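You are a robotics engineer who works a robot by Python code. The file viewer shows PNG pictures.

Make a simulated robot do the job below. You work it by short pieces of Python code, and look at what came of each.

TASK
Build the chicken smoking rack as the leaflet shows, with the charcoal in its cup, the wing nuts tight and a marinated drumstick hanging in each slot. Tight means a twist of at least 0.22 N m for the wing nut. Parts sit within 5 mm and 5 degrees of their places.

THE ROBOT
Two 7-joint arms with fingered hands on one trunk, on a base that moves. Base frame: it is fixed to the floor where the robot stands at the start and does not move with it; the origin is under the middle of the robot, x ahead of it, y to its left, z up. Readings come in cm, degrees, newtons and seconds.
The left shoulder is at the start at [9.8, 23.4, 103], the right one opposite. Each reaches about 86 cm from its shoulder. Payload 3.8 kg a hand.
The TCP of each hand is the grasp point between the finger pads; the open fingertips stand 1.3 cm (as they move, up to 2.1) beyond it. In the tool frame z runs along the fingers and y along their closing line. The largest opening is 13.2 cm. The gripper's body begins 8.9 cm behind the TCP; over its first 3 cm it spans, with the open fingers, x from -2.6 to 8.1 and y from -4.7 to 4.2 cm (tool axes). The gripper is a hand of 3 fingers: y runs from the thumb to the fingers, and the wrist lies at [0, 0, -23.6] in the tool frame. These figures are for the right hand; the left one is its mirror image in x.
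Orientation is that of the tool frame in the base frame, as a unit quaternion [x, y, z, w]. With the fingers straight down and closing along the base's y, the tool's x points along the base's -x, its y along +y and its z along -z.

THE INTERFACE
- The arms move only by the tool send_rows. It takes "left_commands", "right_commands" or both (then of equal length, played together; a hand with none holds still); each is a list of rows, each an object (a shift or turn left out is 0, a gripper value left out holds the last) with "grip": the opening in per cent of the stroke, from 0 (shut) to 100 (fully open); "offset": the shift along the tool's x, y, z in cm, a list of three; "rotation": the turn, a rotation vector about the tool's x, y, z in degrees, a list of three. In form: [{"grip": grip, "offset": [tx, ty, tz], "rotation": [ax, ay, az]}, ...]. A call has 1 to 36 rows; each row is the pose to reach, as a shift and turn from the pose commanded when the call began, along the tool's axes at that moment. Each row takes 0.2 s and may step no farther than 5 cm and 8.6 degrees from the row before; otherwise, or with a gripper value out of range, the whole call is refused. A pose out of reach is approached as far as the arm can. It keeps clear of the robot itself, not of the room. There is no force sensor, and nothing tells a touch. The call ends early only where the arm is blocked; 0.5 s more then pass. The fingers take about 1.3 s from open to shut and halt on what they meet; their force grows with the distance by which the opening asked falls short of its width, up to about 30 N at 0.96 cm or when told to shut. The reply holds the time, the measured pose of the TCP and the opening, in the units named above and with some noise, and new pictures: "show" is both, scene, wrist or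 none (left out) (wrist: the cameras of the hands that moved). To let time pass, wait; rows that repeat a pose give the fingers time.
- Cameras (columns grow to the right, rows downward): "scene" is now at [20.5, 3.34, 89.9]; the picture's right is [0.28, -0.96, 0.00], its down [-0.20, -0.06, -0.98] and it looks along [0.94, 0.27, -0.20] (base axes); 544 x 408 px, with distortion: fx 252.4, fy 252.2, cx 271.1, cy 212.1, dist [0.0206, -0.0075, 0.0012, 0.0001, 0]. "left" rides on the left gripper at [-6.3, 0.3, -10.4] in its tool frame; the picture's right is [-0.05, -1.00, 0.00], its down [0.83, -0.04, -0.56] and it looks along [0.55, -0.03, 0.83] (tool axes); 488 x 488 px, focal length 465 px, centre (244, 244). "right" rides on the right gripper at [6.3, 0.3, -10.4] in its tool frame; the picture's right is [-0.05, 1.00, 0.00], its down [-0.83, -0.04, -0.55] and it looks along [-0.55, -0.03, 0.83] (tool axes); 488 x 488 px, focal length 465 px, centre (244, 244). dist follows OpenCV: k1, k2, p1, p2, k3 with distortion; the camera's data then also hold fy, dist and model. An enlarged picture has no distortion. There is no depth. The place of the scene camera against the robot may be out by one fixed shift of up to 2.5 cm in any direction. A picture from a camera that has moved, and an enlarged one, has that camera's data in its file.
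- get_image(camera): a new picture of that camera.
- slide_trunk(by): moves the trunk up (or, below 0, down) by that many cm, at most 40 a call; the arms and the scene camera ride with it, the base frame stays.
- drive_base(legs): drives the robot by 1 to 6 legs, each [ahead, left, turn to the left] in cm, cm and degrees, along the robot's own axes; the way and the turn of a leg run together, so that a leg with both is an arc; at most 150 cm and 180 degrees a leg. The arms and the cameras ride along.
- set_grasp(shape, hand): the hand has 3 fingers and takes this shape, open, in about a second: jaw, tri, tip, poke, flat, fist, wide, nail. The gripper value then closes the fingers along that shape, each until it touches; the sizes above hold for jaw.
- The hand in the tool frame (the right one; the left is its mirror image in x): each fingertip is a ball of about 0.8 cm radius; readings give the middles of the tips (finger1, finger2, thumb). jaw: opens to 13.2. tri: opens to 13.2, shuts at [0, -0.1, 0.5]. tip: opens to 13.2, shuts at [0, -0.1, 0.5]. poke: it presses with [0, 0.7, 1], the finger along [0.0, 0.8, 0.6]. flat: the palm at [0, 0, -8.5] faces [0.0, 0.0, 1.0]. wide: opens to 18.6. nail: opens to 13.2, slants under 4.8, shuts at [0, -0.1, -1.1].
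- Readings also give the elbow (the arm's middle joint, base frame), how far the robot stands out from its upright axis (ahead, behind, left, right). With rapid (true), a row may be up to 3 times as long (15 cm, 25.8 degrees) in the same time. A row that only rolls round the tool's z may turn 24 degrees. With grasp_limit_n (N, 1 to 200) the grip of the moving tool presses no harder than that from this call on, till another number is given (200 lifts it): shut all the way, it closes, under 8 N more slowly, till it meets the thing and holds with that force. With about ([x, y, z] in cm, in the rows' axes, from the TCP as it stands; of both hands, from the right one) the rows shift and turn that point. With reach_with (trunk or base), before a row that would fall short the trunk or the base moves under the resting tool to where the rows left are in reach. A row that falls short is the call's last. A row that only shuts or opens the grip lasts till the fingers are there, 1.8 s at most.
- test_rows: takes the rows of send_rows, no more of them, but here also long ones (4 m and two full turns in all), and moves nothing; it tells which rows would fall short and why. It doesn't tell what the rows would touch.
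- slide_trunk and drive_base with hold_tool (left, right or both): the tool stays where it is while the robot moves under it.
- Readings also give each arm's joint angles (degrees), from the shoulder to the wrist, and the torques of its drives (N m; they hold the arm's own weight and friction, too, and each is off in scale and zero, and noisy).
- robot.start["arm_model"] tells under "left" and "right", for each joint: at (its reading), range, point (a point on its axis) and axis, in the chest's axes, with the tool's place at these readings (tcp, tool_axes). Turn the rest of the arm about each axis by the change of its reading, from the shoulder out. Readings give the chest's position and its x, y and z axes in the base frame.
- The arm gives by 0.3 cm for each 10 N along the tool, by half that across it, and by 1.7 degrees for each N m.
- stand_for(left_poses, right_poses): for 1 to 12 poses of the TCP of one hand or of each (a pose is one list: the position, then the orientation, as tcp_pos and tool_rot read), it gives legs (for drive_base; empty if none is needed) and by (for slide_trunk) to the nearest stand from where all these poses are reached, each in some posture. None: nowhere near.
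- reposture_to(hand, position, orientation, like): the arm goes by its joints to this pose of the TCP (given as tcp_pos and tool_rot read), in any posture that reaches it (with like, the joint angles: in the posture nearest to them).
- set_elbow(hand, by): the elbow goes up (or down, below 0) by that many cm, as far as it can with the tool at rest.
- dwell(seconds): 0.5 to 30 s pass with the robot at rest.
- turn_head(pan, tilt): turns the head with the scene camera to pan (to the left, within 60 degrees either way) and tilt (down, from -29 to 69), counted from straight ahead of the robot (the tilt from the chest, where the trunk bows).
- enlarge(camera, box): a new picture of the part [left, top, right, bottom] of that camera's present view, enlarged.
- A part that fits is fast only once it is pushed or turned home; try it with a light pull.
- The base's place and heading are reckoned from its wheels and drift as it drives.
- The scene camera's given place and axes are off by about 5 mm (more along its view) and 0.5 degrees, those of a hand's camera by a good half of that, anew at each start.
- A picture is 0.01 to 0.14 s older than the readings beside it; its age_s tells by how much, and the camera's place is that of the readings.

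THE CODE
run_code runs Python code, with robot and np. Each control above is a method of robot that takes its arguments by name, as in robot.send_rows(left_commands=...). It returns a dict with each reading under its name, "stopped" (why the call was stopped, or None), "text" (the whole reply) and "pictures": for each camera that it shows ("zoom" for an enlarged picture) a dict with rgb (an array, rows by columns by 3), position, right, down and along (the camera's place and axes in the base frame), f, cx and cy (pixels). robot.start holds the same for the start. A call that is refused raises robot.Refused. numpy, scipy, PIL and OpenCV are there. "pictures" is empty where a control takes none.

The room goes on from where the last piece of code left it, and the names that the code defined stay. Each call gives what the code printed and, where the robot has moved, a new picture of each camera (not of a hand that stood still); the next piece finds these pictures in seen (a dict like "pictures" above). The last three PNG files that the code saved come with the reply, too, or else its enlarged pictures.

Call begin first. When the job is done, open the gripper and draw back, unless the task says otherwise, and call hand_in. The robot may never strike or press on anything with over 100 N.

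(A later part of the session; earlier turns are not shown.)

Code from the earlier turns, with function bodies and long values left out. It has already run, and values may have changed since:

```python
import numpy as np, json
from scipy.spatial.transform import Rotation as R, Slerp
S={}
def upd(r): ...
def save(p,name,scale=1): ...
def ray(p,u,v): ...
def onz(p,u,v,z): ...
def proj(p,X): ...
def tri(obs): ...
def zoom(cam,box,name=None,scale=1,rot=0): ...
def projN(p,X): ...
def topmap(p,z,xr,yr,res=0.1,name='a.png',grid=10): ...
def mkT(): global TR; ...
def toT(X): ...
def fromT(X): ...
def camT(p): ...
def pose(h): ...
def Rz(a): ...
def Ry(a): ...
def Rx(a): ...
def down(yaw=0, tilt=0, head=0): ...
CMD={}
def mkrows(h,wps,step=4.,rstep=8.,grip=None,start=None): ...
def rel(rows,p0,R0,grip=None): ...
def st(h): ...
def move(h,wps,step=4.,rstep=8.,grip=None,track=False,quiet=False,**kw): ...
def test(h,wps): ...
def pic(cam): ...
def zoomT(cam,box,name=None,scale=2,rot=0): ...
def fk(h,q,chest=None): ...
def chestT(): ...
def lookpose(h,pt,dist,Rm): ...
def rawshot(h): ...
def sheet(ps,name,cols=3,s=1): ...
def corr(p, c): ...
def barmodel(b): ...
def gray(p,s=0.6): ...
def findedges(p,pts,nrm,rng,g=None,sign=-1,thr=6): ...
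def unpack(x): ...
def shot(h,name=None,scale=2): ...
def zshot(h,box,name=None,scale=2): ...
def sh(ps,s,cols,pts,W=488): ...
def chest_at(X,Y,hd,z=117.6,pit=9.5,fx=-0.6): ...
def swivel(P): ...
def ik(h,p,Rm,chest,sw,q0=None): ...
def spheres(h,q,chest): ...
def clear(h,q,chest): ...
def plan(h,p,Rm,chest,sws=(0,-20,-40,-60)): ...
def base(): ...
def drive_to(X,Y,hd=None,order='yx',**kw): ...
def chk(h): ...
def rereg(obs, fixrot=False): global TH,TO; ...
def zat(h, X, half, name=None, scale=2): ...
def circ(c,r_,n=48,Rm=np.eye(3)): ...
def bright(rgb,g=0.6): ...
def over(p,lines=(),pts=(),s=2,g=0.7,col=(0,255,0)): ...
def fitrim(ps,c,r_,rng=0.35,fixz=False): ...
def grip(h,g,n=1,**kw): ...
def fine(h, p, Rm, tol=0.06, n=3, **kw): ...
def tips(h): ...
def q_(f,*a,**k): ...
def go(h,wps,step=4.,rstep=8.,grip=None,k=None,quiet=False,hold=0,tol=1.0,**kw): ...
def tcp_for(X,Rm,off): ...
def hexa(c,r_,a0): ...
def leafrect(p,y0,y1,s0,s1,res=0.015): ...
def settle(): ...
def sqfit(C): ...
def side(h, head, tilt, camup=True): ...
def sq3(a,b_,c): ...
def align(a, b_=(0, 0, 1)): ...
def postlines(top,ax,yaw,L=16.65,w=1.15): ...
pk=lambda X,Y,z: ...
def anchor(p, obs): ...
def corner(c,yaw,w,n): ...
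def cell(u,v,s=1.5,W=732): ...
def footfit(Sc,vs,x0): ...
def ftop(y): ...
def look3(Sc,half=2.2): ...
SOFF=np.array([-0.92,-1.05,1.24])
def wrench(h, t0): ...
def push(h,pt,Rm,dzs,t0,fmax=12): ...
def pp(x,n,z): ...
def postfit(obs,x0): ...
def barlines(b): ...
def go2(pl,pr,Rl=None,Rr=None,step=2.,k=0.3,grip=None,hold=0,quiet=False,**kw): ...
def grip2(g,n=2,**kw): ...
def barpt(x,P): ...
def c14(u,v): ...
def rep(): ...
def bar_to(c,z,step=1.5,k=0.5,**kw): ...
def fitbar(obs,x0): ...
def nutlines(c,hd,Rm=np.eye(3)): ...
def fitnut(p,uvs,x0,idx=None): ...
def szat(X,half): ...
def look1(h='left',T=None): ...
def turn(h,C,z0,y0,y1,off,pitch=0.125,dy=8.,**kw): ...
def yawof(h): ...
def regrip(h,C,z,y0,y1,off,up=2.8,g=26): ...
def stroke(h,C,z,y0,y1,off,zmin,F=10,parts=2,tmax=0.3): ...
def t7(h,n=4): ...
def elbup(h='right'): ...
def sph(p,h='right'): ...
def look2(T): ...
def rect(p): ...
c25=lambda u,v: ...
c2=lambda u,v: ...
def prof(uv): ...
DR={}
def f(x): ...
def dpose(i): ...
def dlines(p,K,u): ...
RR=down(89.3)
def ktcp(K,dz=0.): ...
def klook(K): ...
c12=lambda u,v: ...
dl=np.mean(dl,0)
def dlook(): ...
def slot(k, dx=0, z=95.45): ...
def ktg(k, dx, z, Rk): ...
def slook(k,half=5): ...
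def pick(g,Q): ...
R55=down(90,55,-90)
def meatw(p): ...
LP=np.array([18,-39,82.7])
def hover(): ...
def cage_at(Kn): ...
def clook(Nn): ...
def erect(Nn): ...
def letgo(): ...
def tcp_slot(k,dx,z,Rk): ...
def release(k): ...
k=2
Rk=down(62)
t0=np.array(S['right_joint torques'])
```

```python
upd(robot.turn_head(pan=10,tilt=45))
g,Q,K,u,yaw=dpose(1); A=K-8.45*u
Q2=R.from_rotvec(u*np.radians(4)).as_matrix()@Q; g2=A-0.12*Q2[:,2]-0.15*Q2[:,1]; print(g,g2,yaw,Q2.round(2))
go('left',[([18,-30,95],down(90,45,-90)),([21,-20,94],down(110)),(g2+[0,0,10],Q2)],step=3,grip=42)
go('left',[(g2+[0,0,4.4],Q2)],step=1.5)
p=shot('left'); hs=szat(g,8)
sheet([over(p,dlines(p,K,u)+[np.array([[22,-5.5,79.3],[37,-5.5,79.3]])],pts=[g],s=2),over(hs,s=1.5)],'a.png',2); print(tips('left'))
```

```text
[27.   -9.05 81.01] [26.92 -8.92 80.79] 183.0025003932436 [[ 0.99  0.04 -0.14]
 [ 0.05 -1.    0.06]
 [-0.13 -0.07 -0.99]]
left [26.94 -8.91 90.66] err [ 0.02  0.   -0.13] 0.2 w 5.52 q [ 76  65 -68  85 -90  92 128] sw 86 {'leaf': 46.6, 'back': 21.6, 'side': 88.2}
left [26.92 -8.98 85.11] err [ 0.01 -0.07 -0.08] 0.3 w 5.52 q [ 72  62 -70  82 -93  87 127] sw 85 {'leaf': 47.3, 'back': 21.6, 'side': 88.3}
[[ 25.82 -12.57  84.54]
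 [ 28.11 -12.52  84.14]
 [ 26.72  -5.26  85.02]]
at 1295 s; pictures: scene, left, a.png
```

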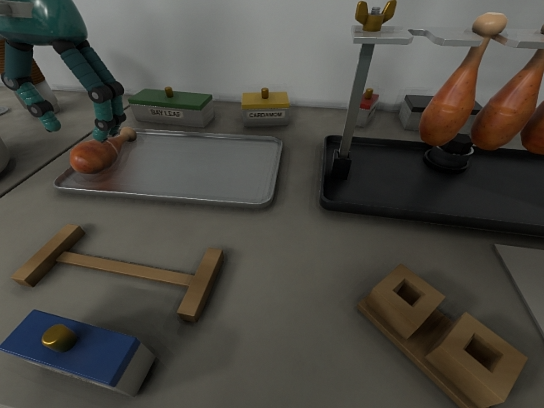

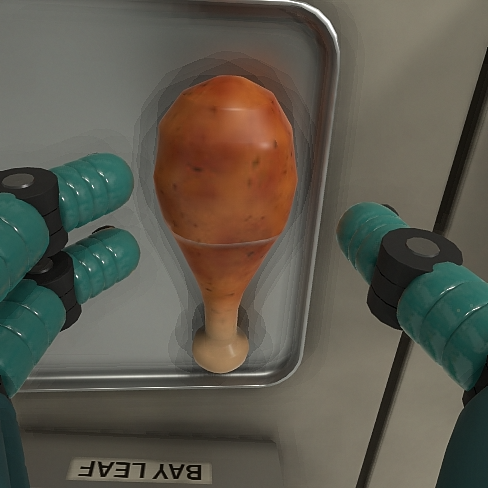

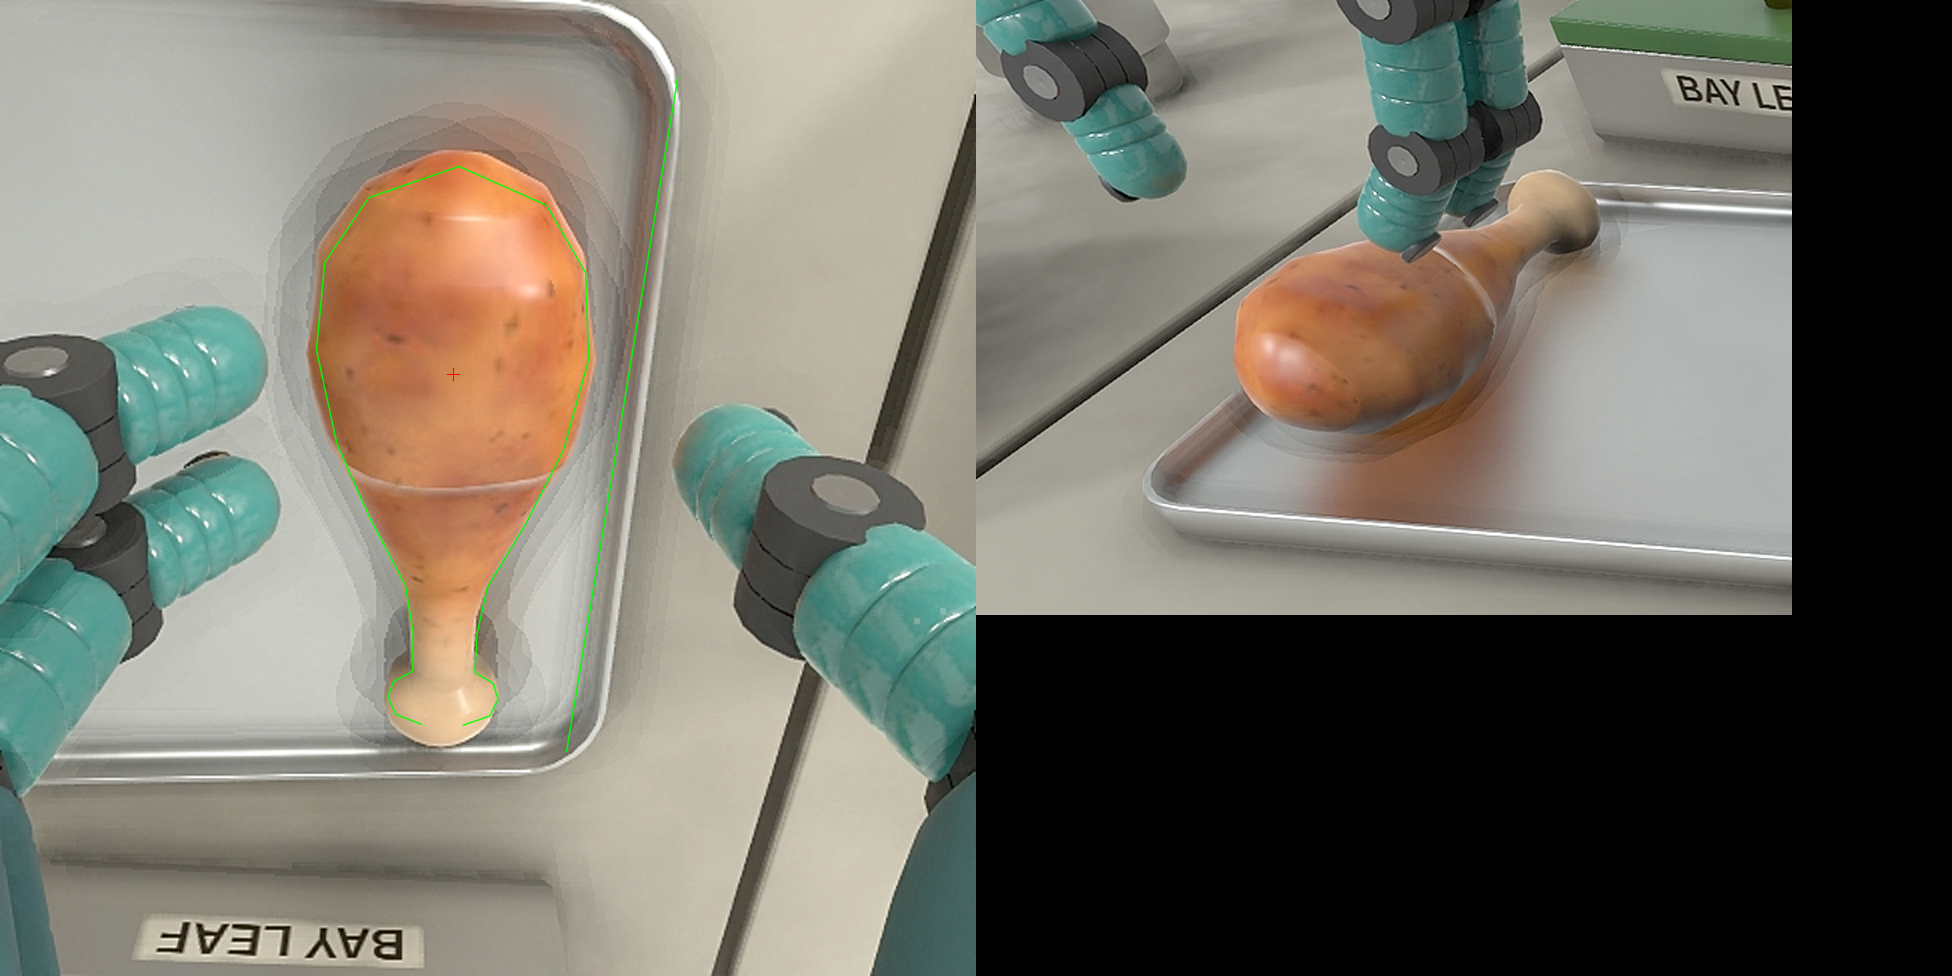

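```python
ps=pick(g2+[0.05,0,0],Q2)
P,Rm=pose('left'); Kp=P+Rm@[8.5,-0.1,0]
sheet([over(ps[0],s=1.3),over(ps[1],s=1.3),over(ps[2],dlines(ps[2],Kp,Rm[:,0]),s=1.3)],'a.png',3)
```

```text
[-0.3  0.6  1.7]
left [26.95 -8.88 80.84] err [-0.02  0.04  0.05] 0.3 w 5.52 q [ 69  59 -71  78 -95  83 126] sw 84 {'leaf': 46.9, 'back': 21.4, 'side': 88.3}
[ 0.4 -0.1 -0.4] [[25.8, -12.5, 80.2], [28.1, -12.4, 79.8], [26.7, -5.1, 80.8]]
4.33 [[-1.21, 2.98, 0.48], [1.18, 2.77, 0.51], [0.01, -3.11, 0.47]]
4.25 [[-1.21, 2.98, 0.48], [1.22, 2.76, 0.51], [0.05, -2.86, 0.34]]
at 1300 s; pictures: scene, left, a.png
```

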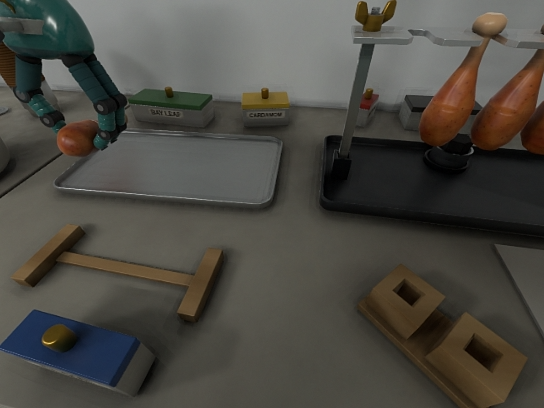

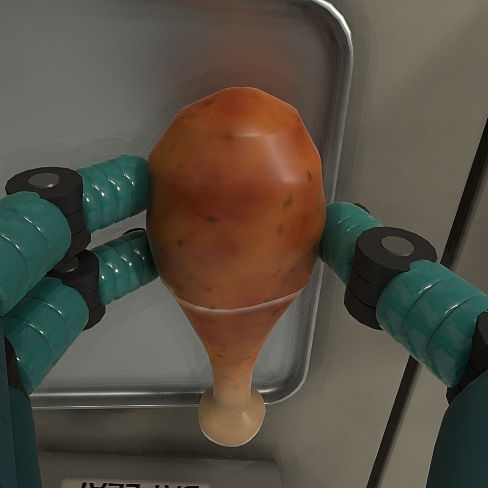

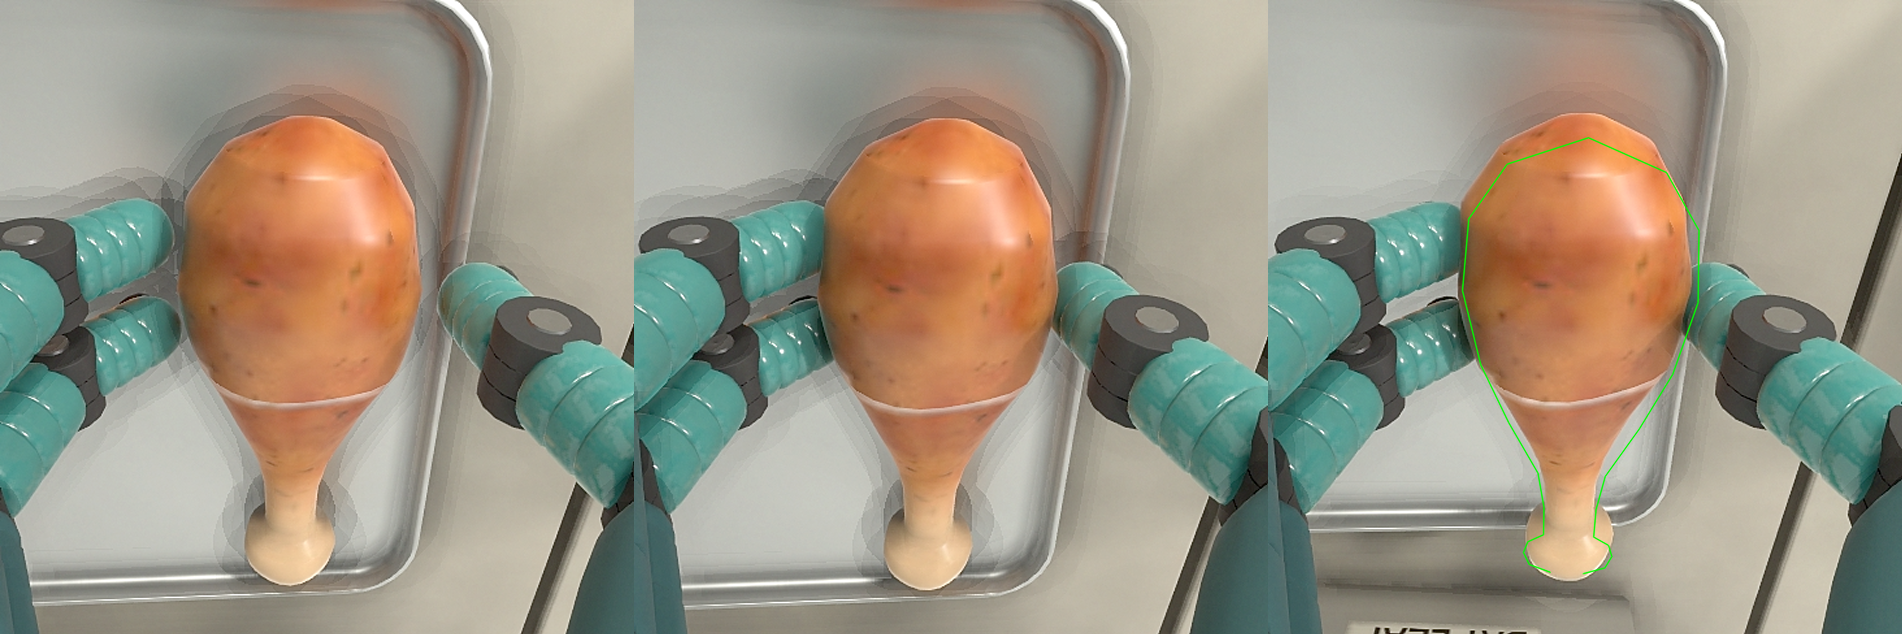

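```python
pa=shot('left')
ok=go('left',[([27,-16,83],down(180,3,180)),([26.5,-23,82.7],down(160))],step=1,rstep=3)
pb=shot('left'); print(S['left_grip_width'],S['left_fingertips'])
upd(robot.dwell(seconds=3)); pc=shot('left'); print(S['left_grip_width'],S['left_fingertips'])
sheet([over(pa,s=1.3),over(pb,s=1.3),over(pc,s=1.3)],'a.png',3)
```

```text
left [ 26.43 -22.94  82.6 ] err [-0.07  0.06 -0.1 ] 0.3 w 4.21 q [  73   52  -73   92 -100   79  126] sw 89 {'leaf': 34.1, 'back': 23.8, 'side': 82.7}
4.21 [[-1.23, 2.88, 0.56], [1.22, 2.76, 0.51], [0.05, -2.86, 0.34]]
4.2 [[-1.23, 2.88, 0.56], [1.22, 2.76, 0.51], [0.05, -2.86, 0.34]]
at 1307 s; pictures: scene, left, a.png
```

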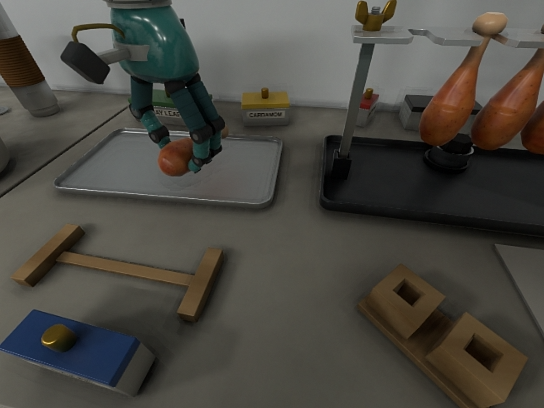

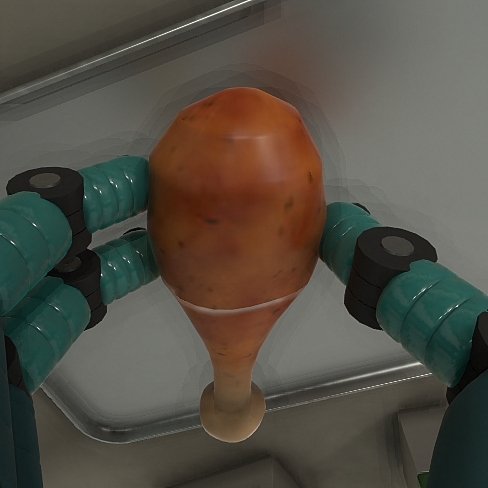

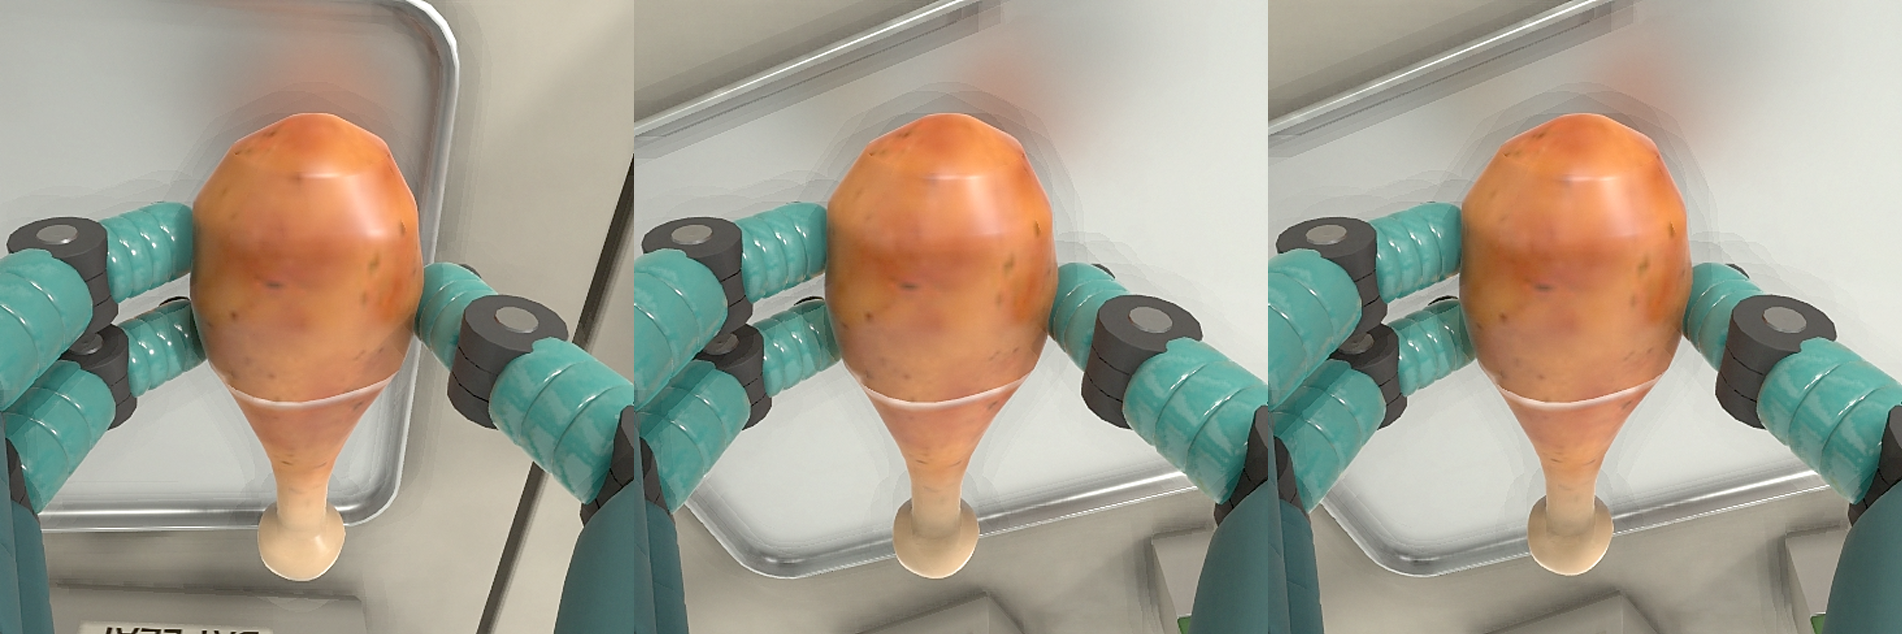

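```python
Qp=down(135,6,135); t0=None
go('left',[([27,-21,82.3],Qp)],step=0.8,rstep=3)
t0=np.array(S['left_joint torques'])
for z in (81.4,81.1,80.9):
    go('left',[([27,-21,z],Qp)],step=0.25,k=0.1,quiet=True); print(z,pose('left')[0],wrench('left',t0).round(1),S['left_grip_width'])
pa=shot('left'); hs=szat([28,-22,80],7)
sheet([over(pa,s=1.5),over(hs,s=1.8)],'a.png',2)
```

```text
left [ 27.1  -20.97  82.45] err [0.1  0.03 0.15] 0.4 w 4.2 q [ 75  50 -75  86 -98  83  96] sw 87 {'leaf': 35.0, 'back': 23.0, 'side': 84.4}
81.4 [ 27.02 -21.02  81.49] [0.5 0.2 0.1] 4.2
81.1 [ 27.09 -21.    81.21] [ 0.4 -0.   2.5] 4.2
80.9 [ 27.19 -20.91  81.12] [-0.2  0.9  5.5] 4.2
at 1312 s; pictures: scene, left, a.png
```

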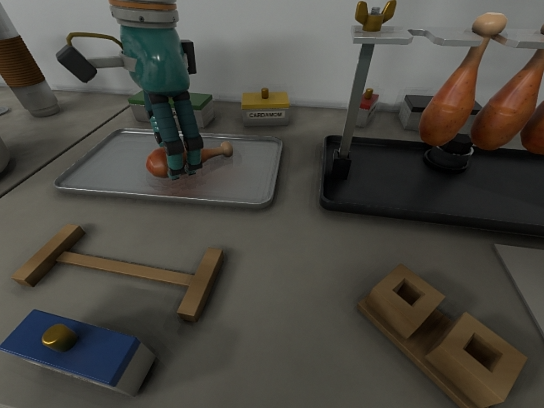

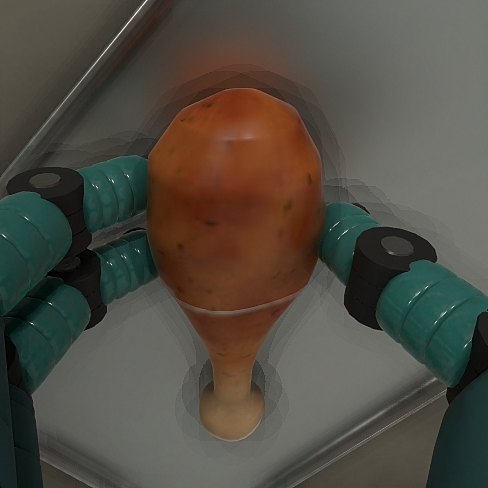

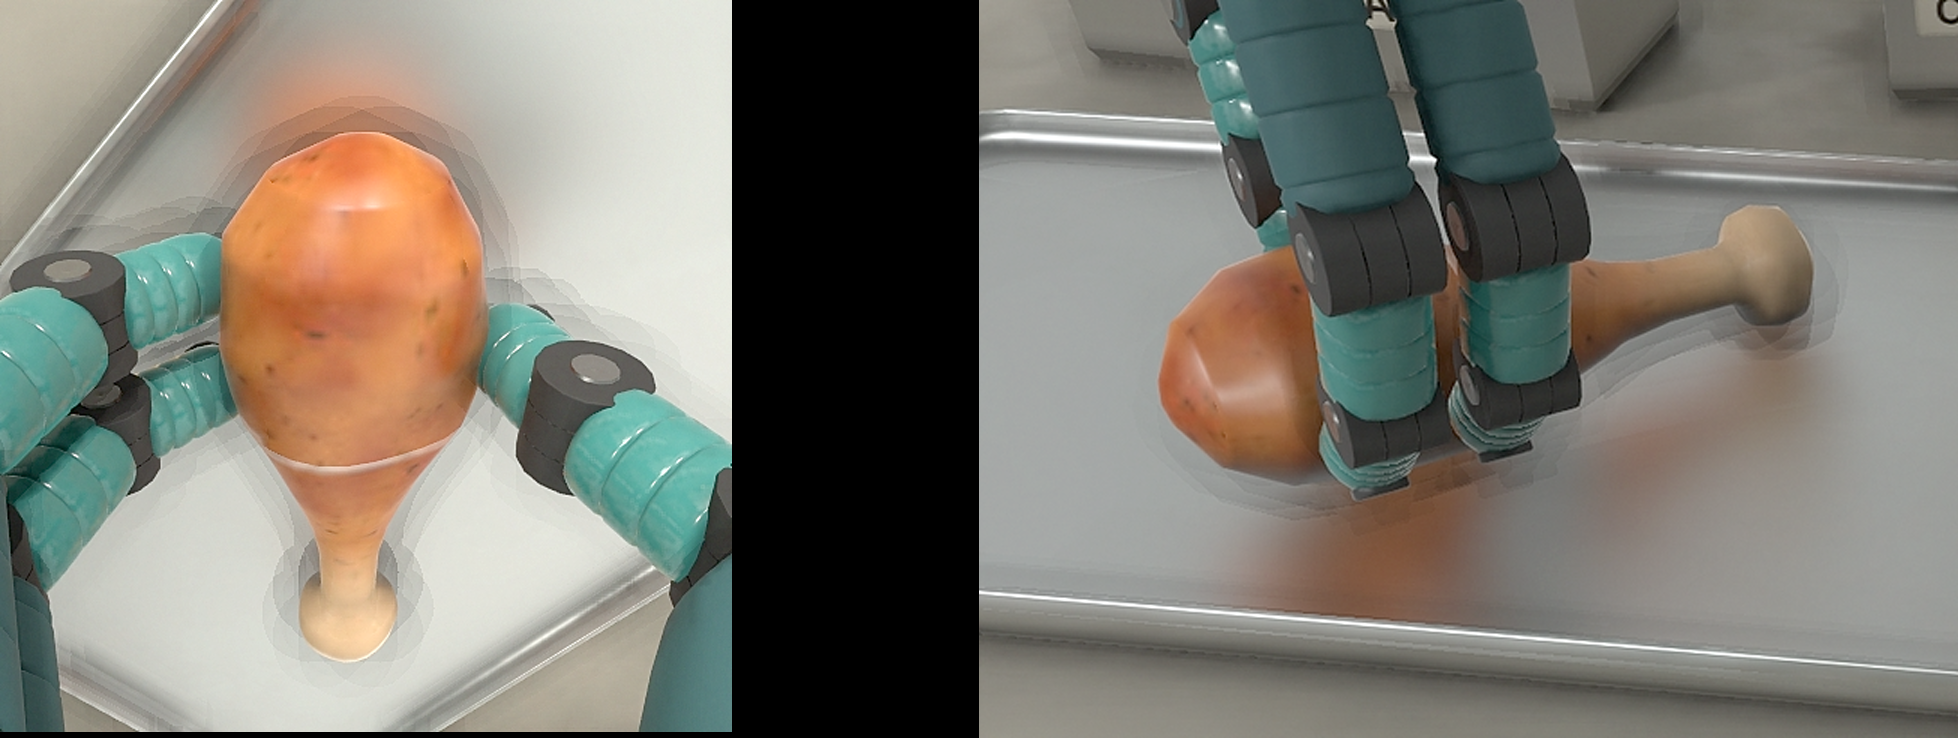

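```python
go('left',[([27,-21,81.15],Qp)],step=0.25,k=0.1,quiet=True)
grip('left',36,2); grip('left',43,2); upd(robot.dwell(seconds=1.5))
go('left',[([27,-21,85.2],Qp)],step=1)
d1=shot('left'); hs=szat([29,-23,80],7); hs['position']=hs['position']-SOFF-dl
sheet([over(d1,s=2),over(hs,s=1.75)],'a.png',2)
```

```text
left [ 26.96 -21.1   85.15] err [-0.04 -0.1  -0.05] 0.3 w 5.66 q [ 78  52 -74  88 -96  86  98] sw 87 {'leaf': 34.9, 'back': 23.1, 'side': 84.1}
at 1317 s; pictures: scene, left, a.png
```

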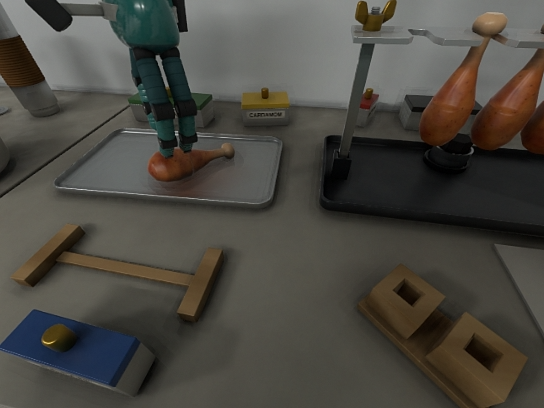

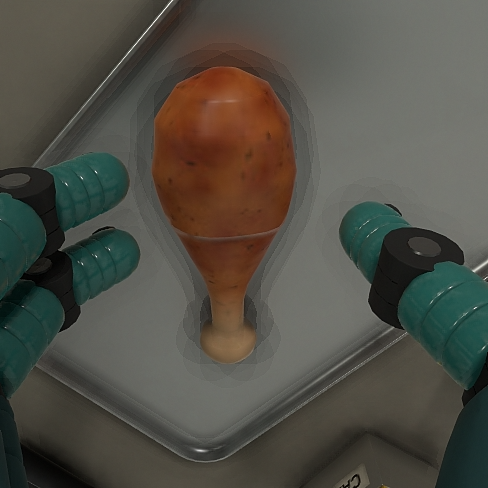

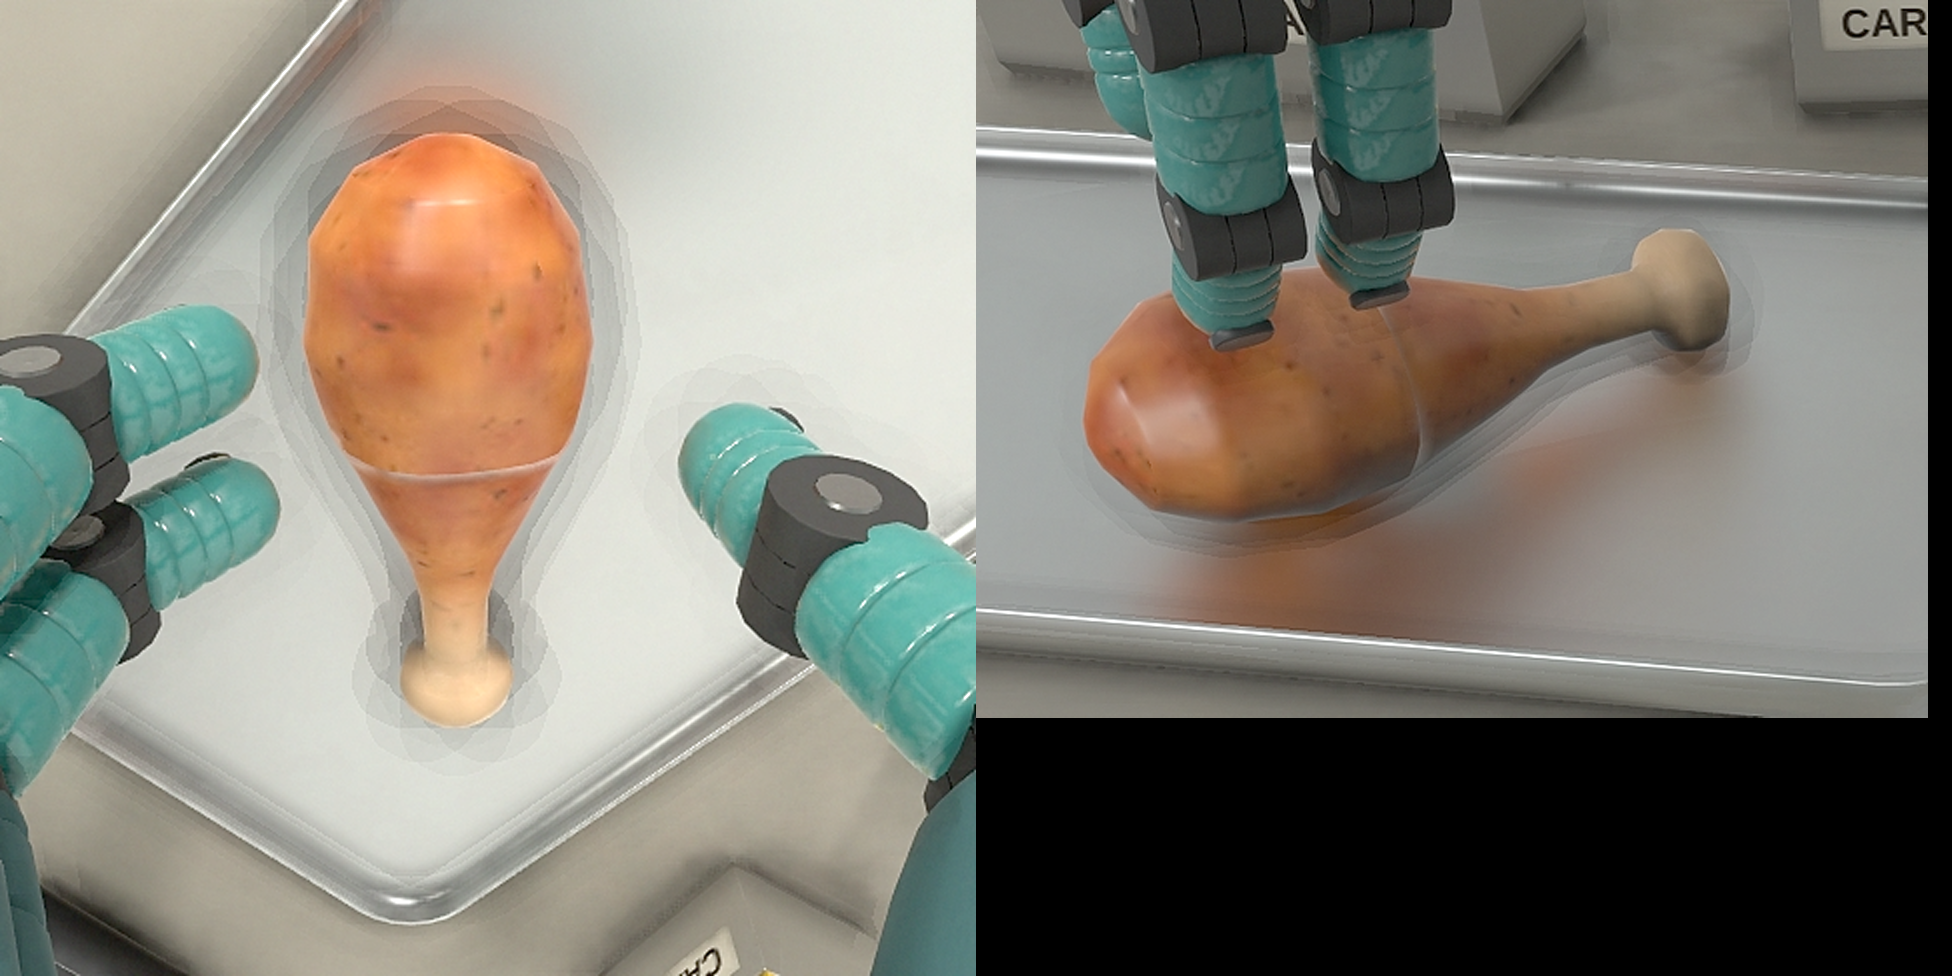

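```python
Kk=onz(d1,*c2(457,682),79.55); Mm=onz(d1,*c2(449,345),80.72); print(Kk,Mm,np.linalg.norm(Kk-Mm))
DR[1]=(np.array(Kk),np.array(Mm))
g,Q,K,u,yaw=dpose(1); g2=g-0.1*u+[0,0,-0.33]-0.1*Q[:,1]; print(g2,yaw)
go('left',[(g2+[0,0,4],Q)],step=1,quiet=True)
ps=pick(g2,Q)
upd(robot.dwell(seconds=3)); pc=shot('left'); print(S['left_grip_width'],S['left_fingertips'])
sheet([over(ps[1],s=1.3),over(ps[2],s=1.3),over(pc,s=1.3)],'a.png',3)
```

```text
[ 32.76 -26.87  79.55] [ 26.53 -21.21  80.72] 8.493316531429423
[ 26.63 -21.17  80.74] 137.72475608087956
[ 1.1 -0.3 -1.2]
left [ 26.66 -21.05  80.79] err [0.03 0.11 0.05] 0.2 w 5.66 q [ 75  48 -76  83 -98  84  99] sw 87 {'leaf': 34.4, 'back': 22.7, 'side': 83.7}
[ 1.2 -0.6 -1.5] [[23.2, -22.9, 80.3], [25.1, -24.5, 80.1], [29.2, -18.2, 80.4]]
4.37 [[-1.2, 3.06, 0.49], [1.23, 2.91, 0.55], [-0.03, -2.98, 0.41]]
4.33 [[-1.2, 3.06, 0.49], [1.23, 2.91, 0.55], [-0.03, -2.98, 0.41]]
4.33 [[-1.2, 3.06, 0.49], [1.23, 2.91, 0.55], [-0.03, -2.98, 0.41]]
at 1326 s; pictures: scene, left, a.png
```

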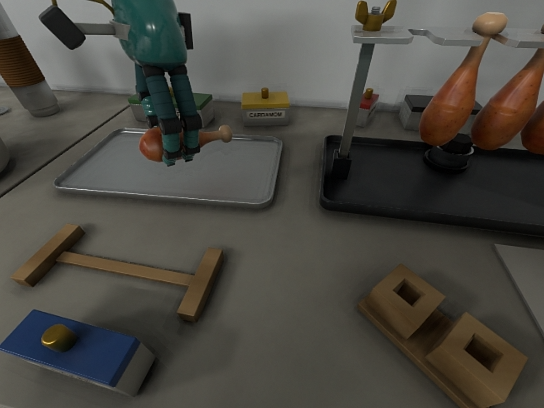

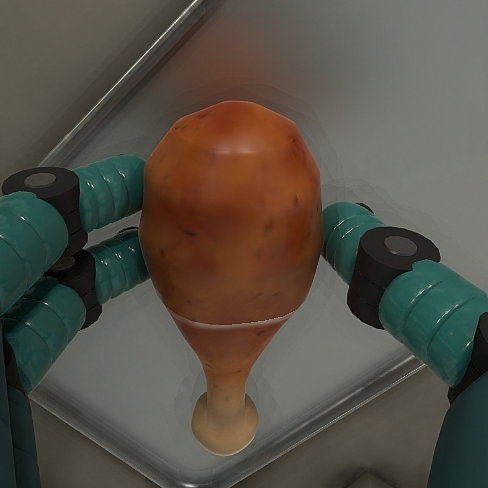

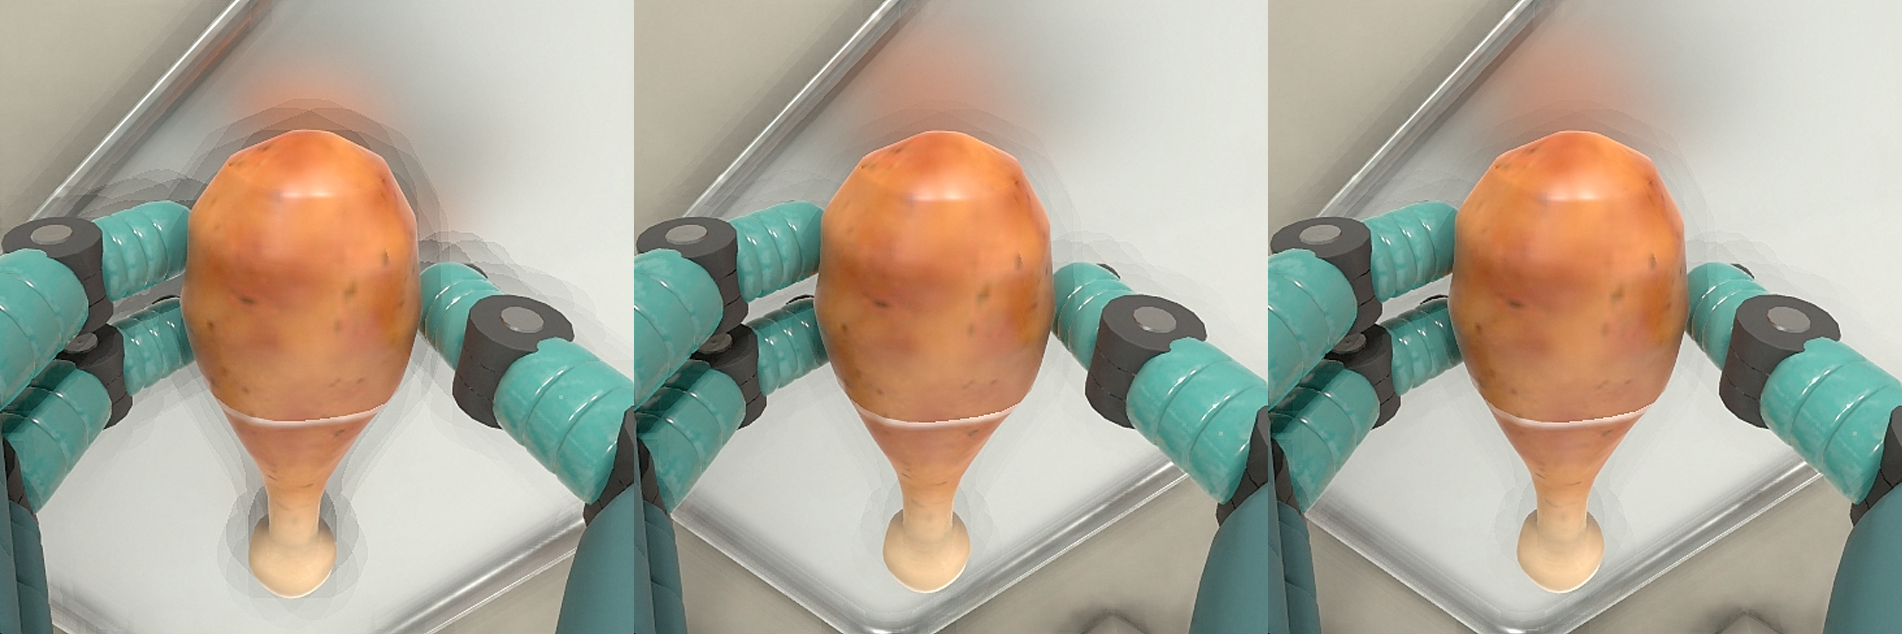

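```python
ok=go('left',[([24,-28,83.2],down(115)),([21,-33,83],down(90)),(LP,down(90))],step=1,rstep=4)
print(S['left_grip_width'],S['left_fingertips'])
upd(robot.turn_head(pan=0,tilt=45))
if ok and S['left_grip_width']>4.2:
    go('left',[(LP,R55)],step=1,rstep=4); print(S['left_grip_width'],S['left_fingertips'])
    if S['left_grip_width']>4.0:
        go('right',[([24,-51,104],RR)],step=3,grip=30,quiet=True)
        Kp,hr,hs,hl=hover()
```

```text
left [ 18.13 -38.94  82.64] err [ 0.13  0.06 -0.06] 0.1 w 4.36 q [  80   34  -79  100 -104   82   83] sw 92 {'leaf': 16.1, 'back': 32.8, 'side': 66.4}
4.36 [[-1.2, 3.06, 0.49], [1.23, 2.91, 0.55], [-0.03, -2.98, 0.41]]
left [ 18.03 -39.13  82.72] err [ 0.03 -0.13  0.02] 0.2 w 4.35 q [ 46  52 -58 103 -76  41  32] sw 102 {'leaf': 24.7, 'back': 32.9, 'side': 75.1}
4.35 [[-1.2, 3.06, 0.49], [1.23, 2.91, 0.55], [-0.03, -2.98, 0.41]]
[ 18.16 -44.04  89.64]
right [ 18.29 -43.91  94.24] err [-0.07  0.12 -0.  ] 0.4 w 3.78 q [ 113   39 -100  104  -75   66   83] sw -62 {'leaf': 7.3, 'back': 32.6, 'side': 35.7}
4.35
at 1338 s; pictures: scene, right, left, a.png
```

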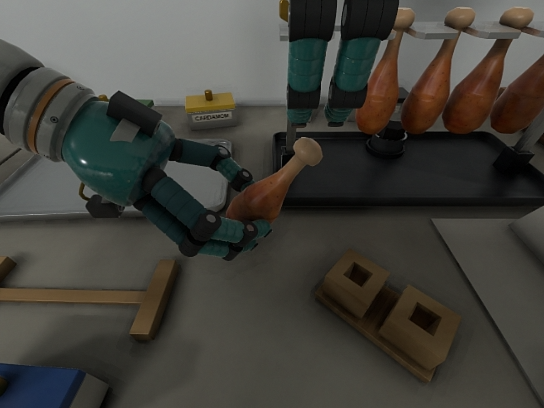

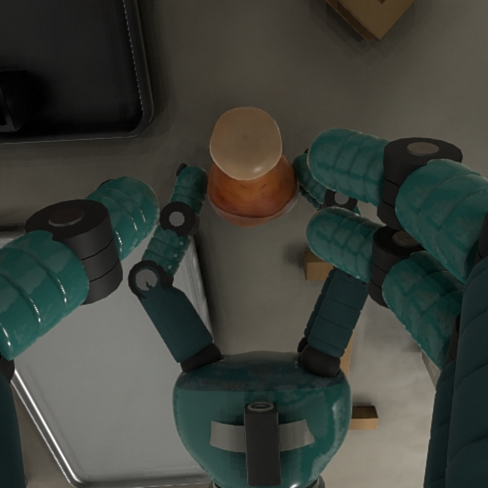

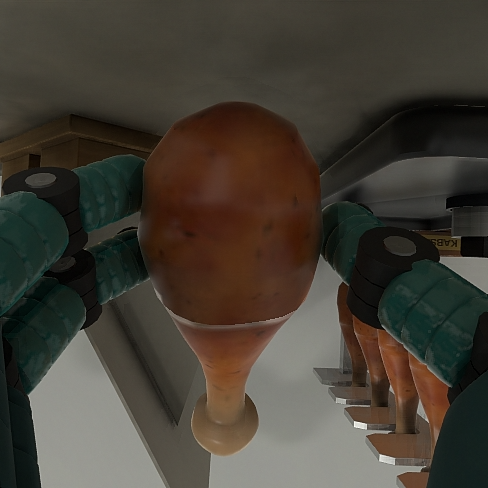

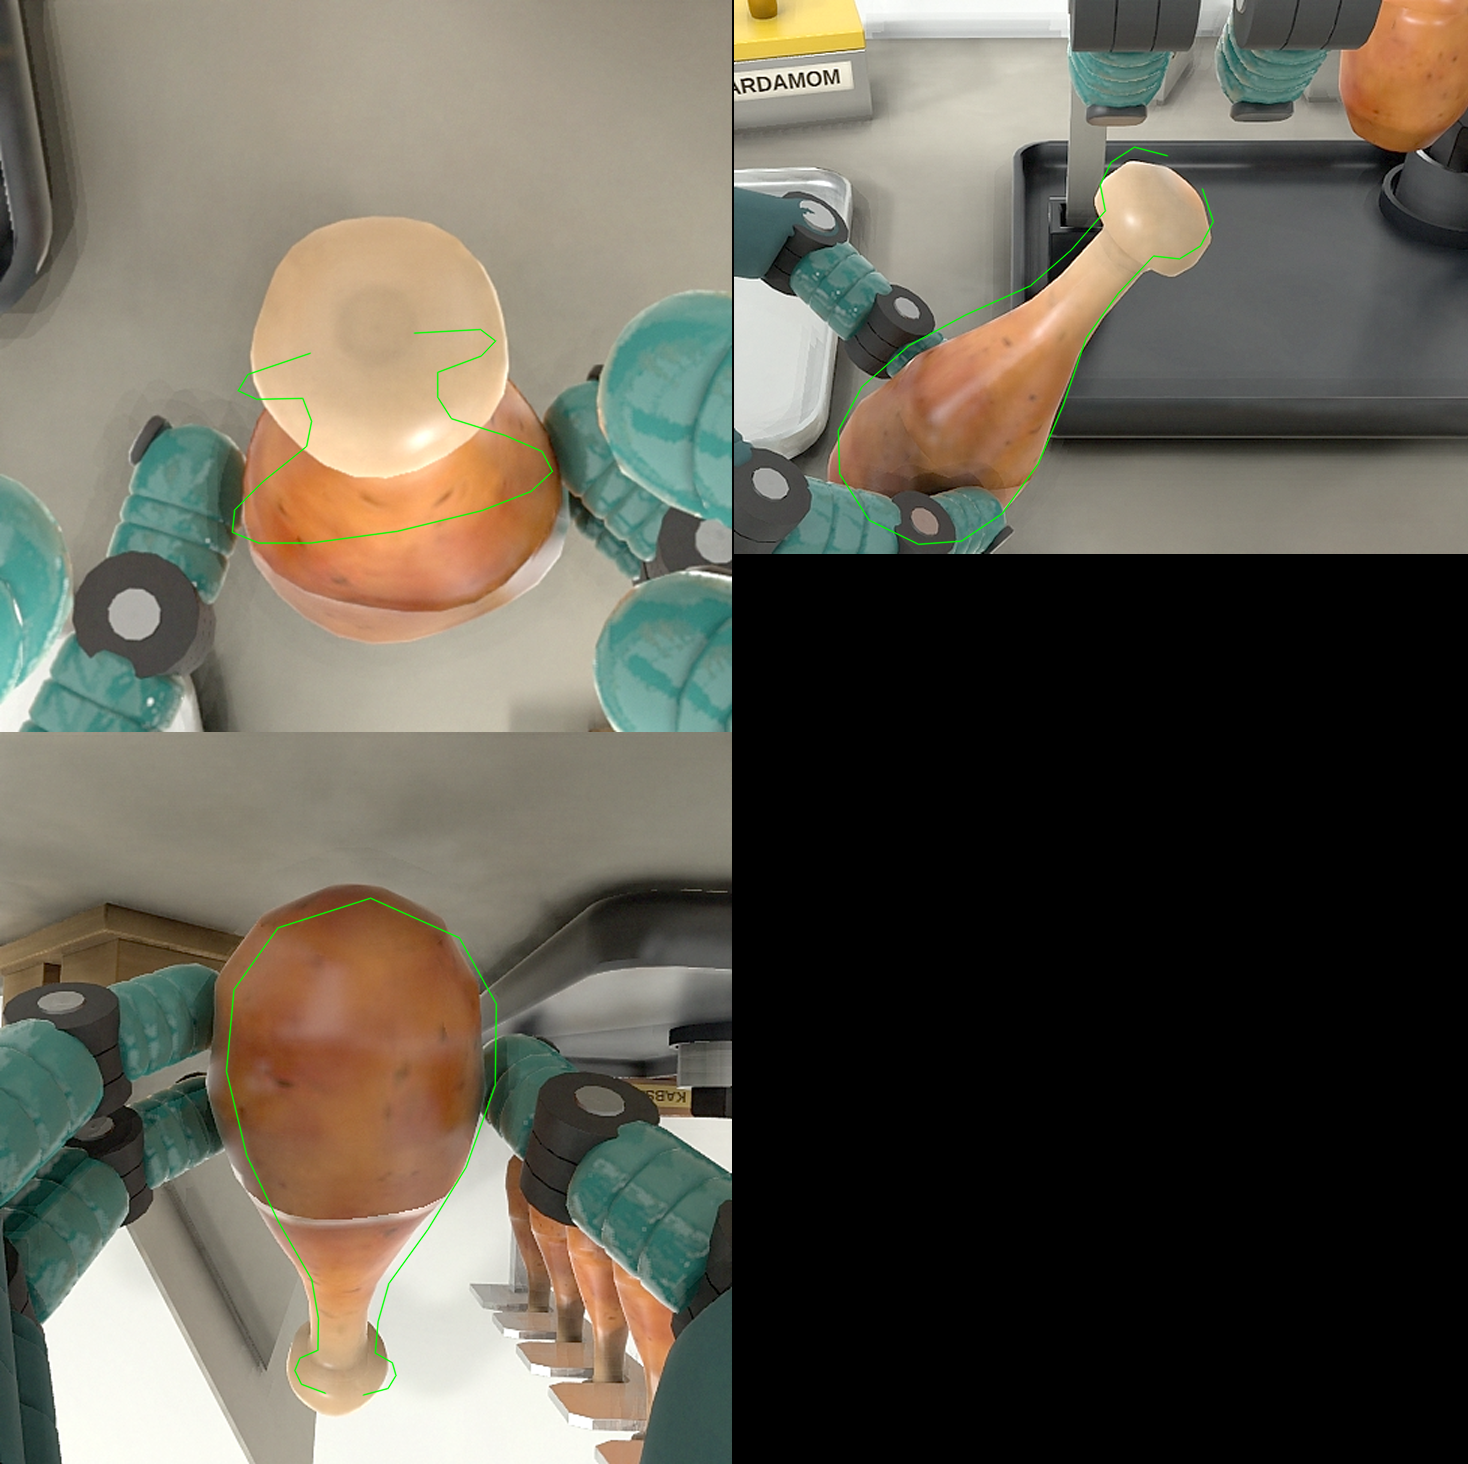

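```python
Kn,res=tri([(hr,*cell(380,347)),(hs,*cell(1153-734,218,1.35,734)),(hl,*cell(337,1367))]); print(Kn,res,Kn-Kp)
print(tri([(hr,*cell(380,347)),(hs,*cell(1153-734,218,1.35,734))]),tri([(hr,*cell(380,347)),(hl,*cell(337,1367))]))
ul=pose('left')[1][:,0]
if np.linalg.norm(Kn-Kp)<1.2:
    Nn=cage_at(Kn); clook(Nn)
```

```text
[ 17.99 -44.05  89.45] [0.09, 0.06, 0.07] [-0.18 -0.01 -0.19]
(array([ 18.04, -44.05,  89.36]), [0.05, 0.05]) (array([ 17.99, -44.18,  89.57]), [0.03, 0.03])
right [ 18.21 -42.98  88.2 ] err [-0.02 -0.08 -0.07] 0.4 w 3.78 q [ 108   34 -103  101  -81   61   85] sw -62 {'leaf': 8.8, 'back': 32.7, 'side': 37.4}
4.35 3.78 [[1.23, 2.71, 0.46], [-1.25, 2.77, 0.55], [0.02, -2.9, 0.48]]
at 1340 s; pictures: scene, right, a.png
```

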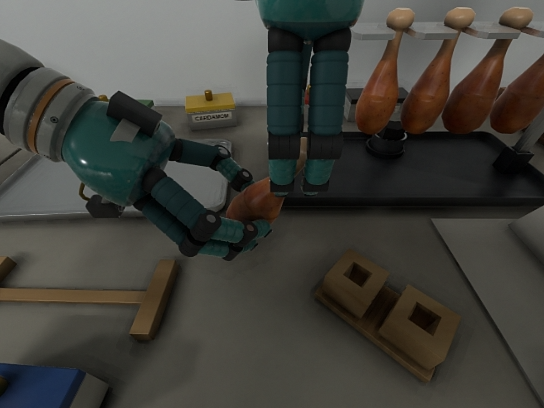

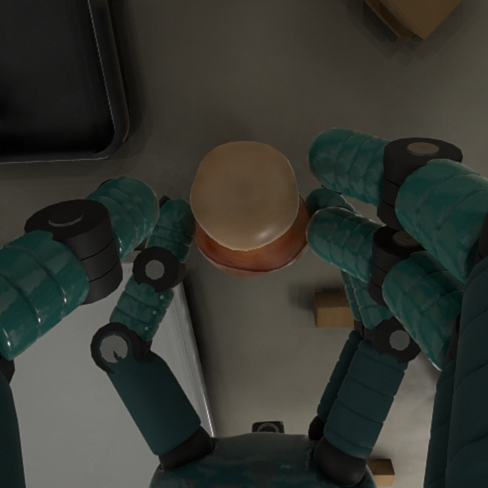

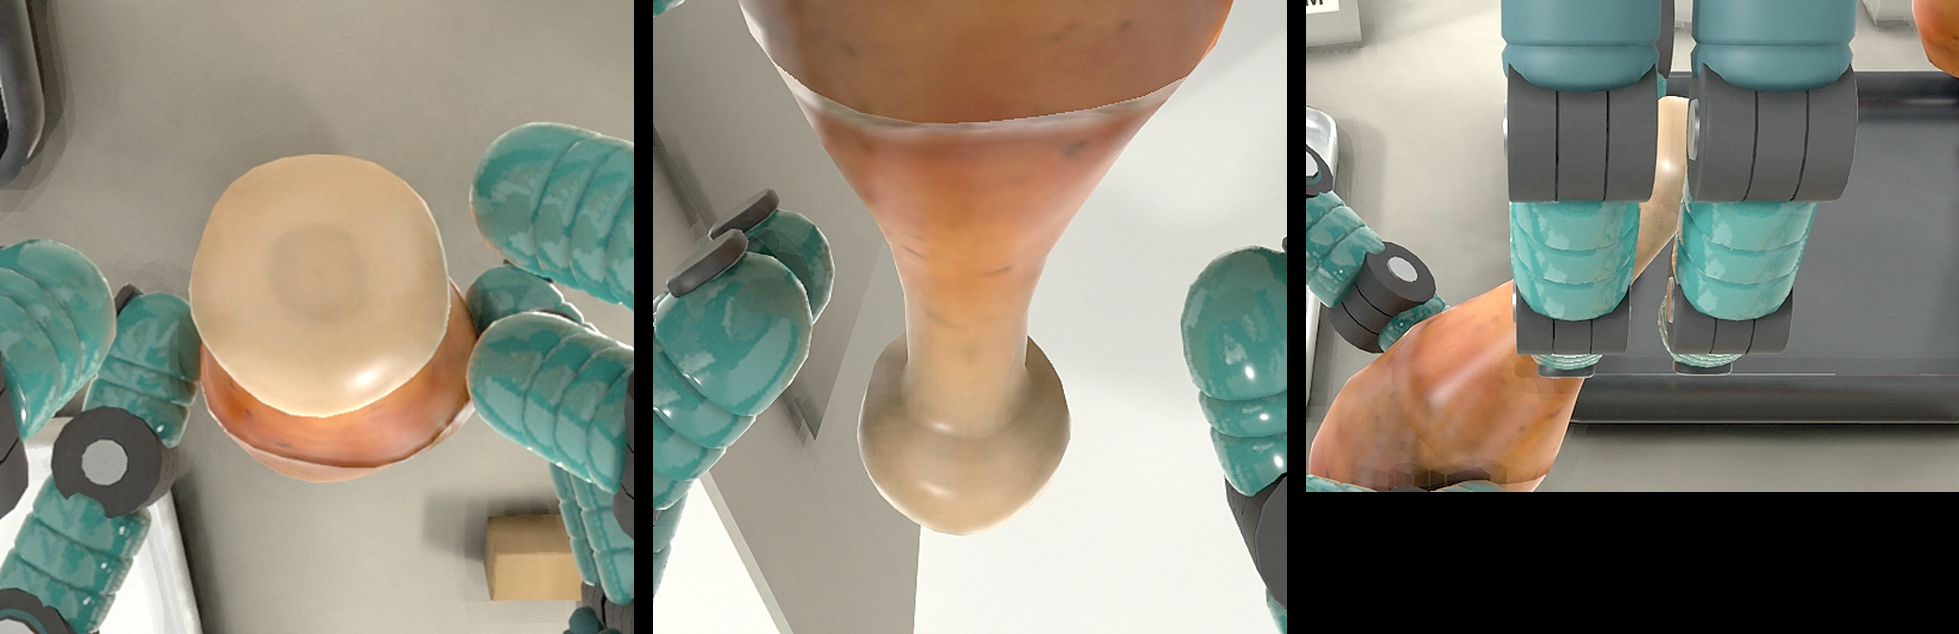

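```python
c0,Q0=CMD['right']; go('right',[(c0+[-0.14,0.08,0.02],Q0)],step=0.3,k=0)
grip('right',16,2,grasp_limit_n=5); print(S['left_grip_width'],S['right_grip_width'])
grip('right',5,4,grasp_limit_n=5); clook(Nn)
```

```text
right [ 18.11 -42.84  88.31] err [0.03 0.01 0.05] 0.2 w 3.78 q [ 108   34 -103  102  -81   61   85] sw -62 {'leaf': 8.8, 'back': 32.8, 'side': 37.5}
4.35 2.01
4.31 0.99 [[1.17, 1.22, 0.51], [-1.17, 1.15, 0.46], [0.01, -1.34, 0.45]]
at 1343 s; pictures: scene, right, a.png
```

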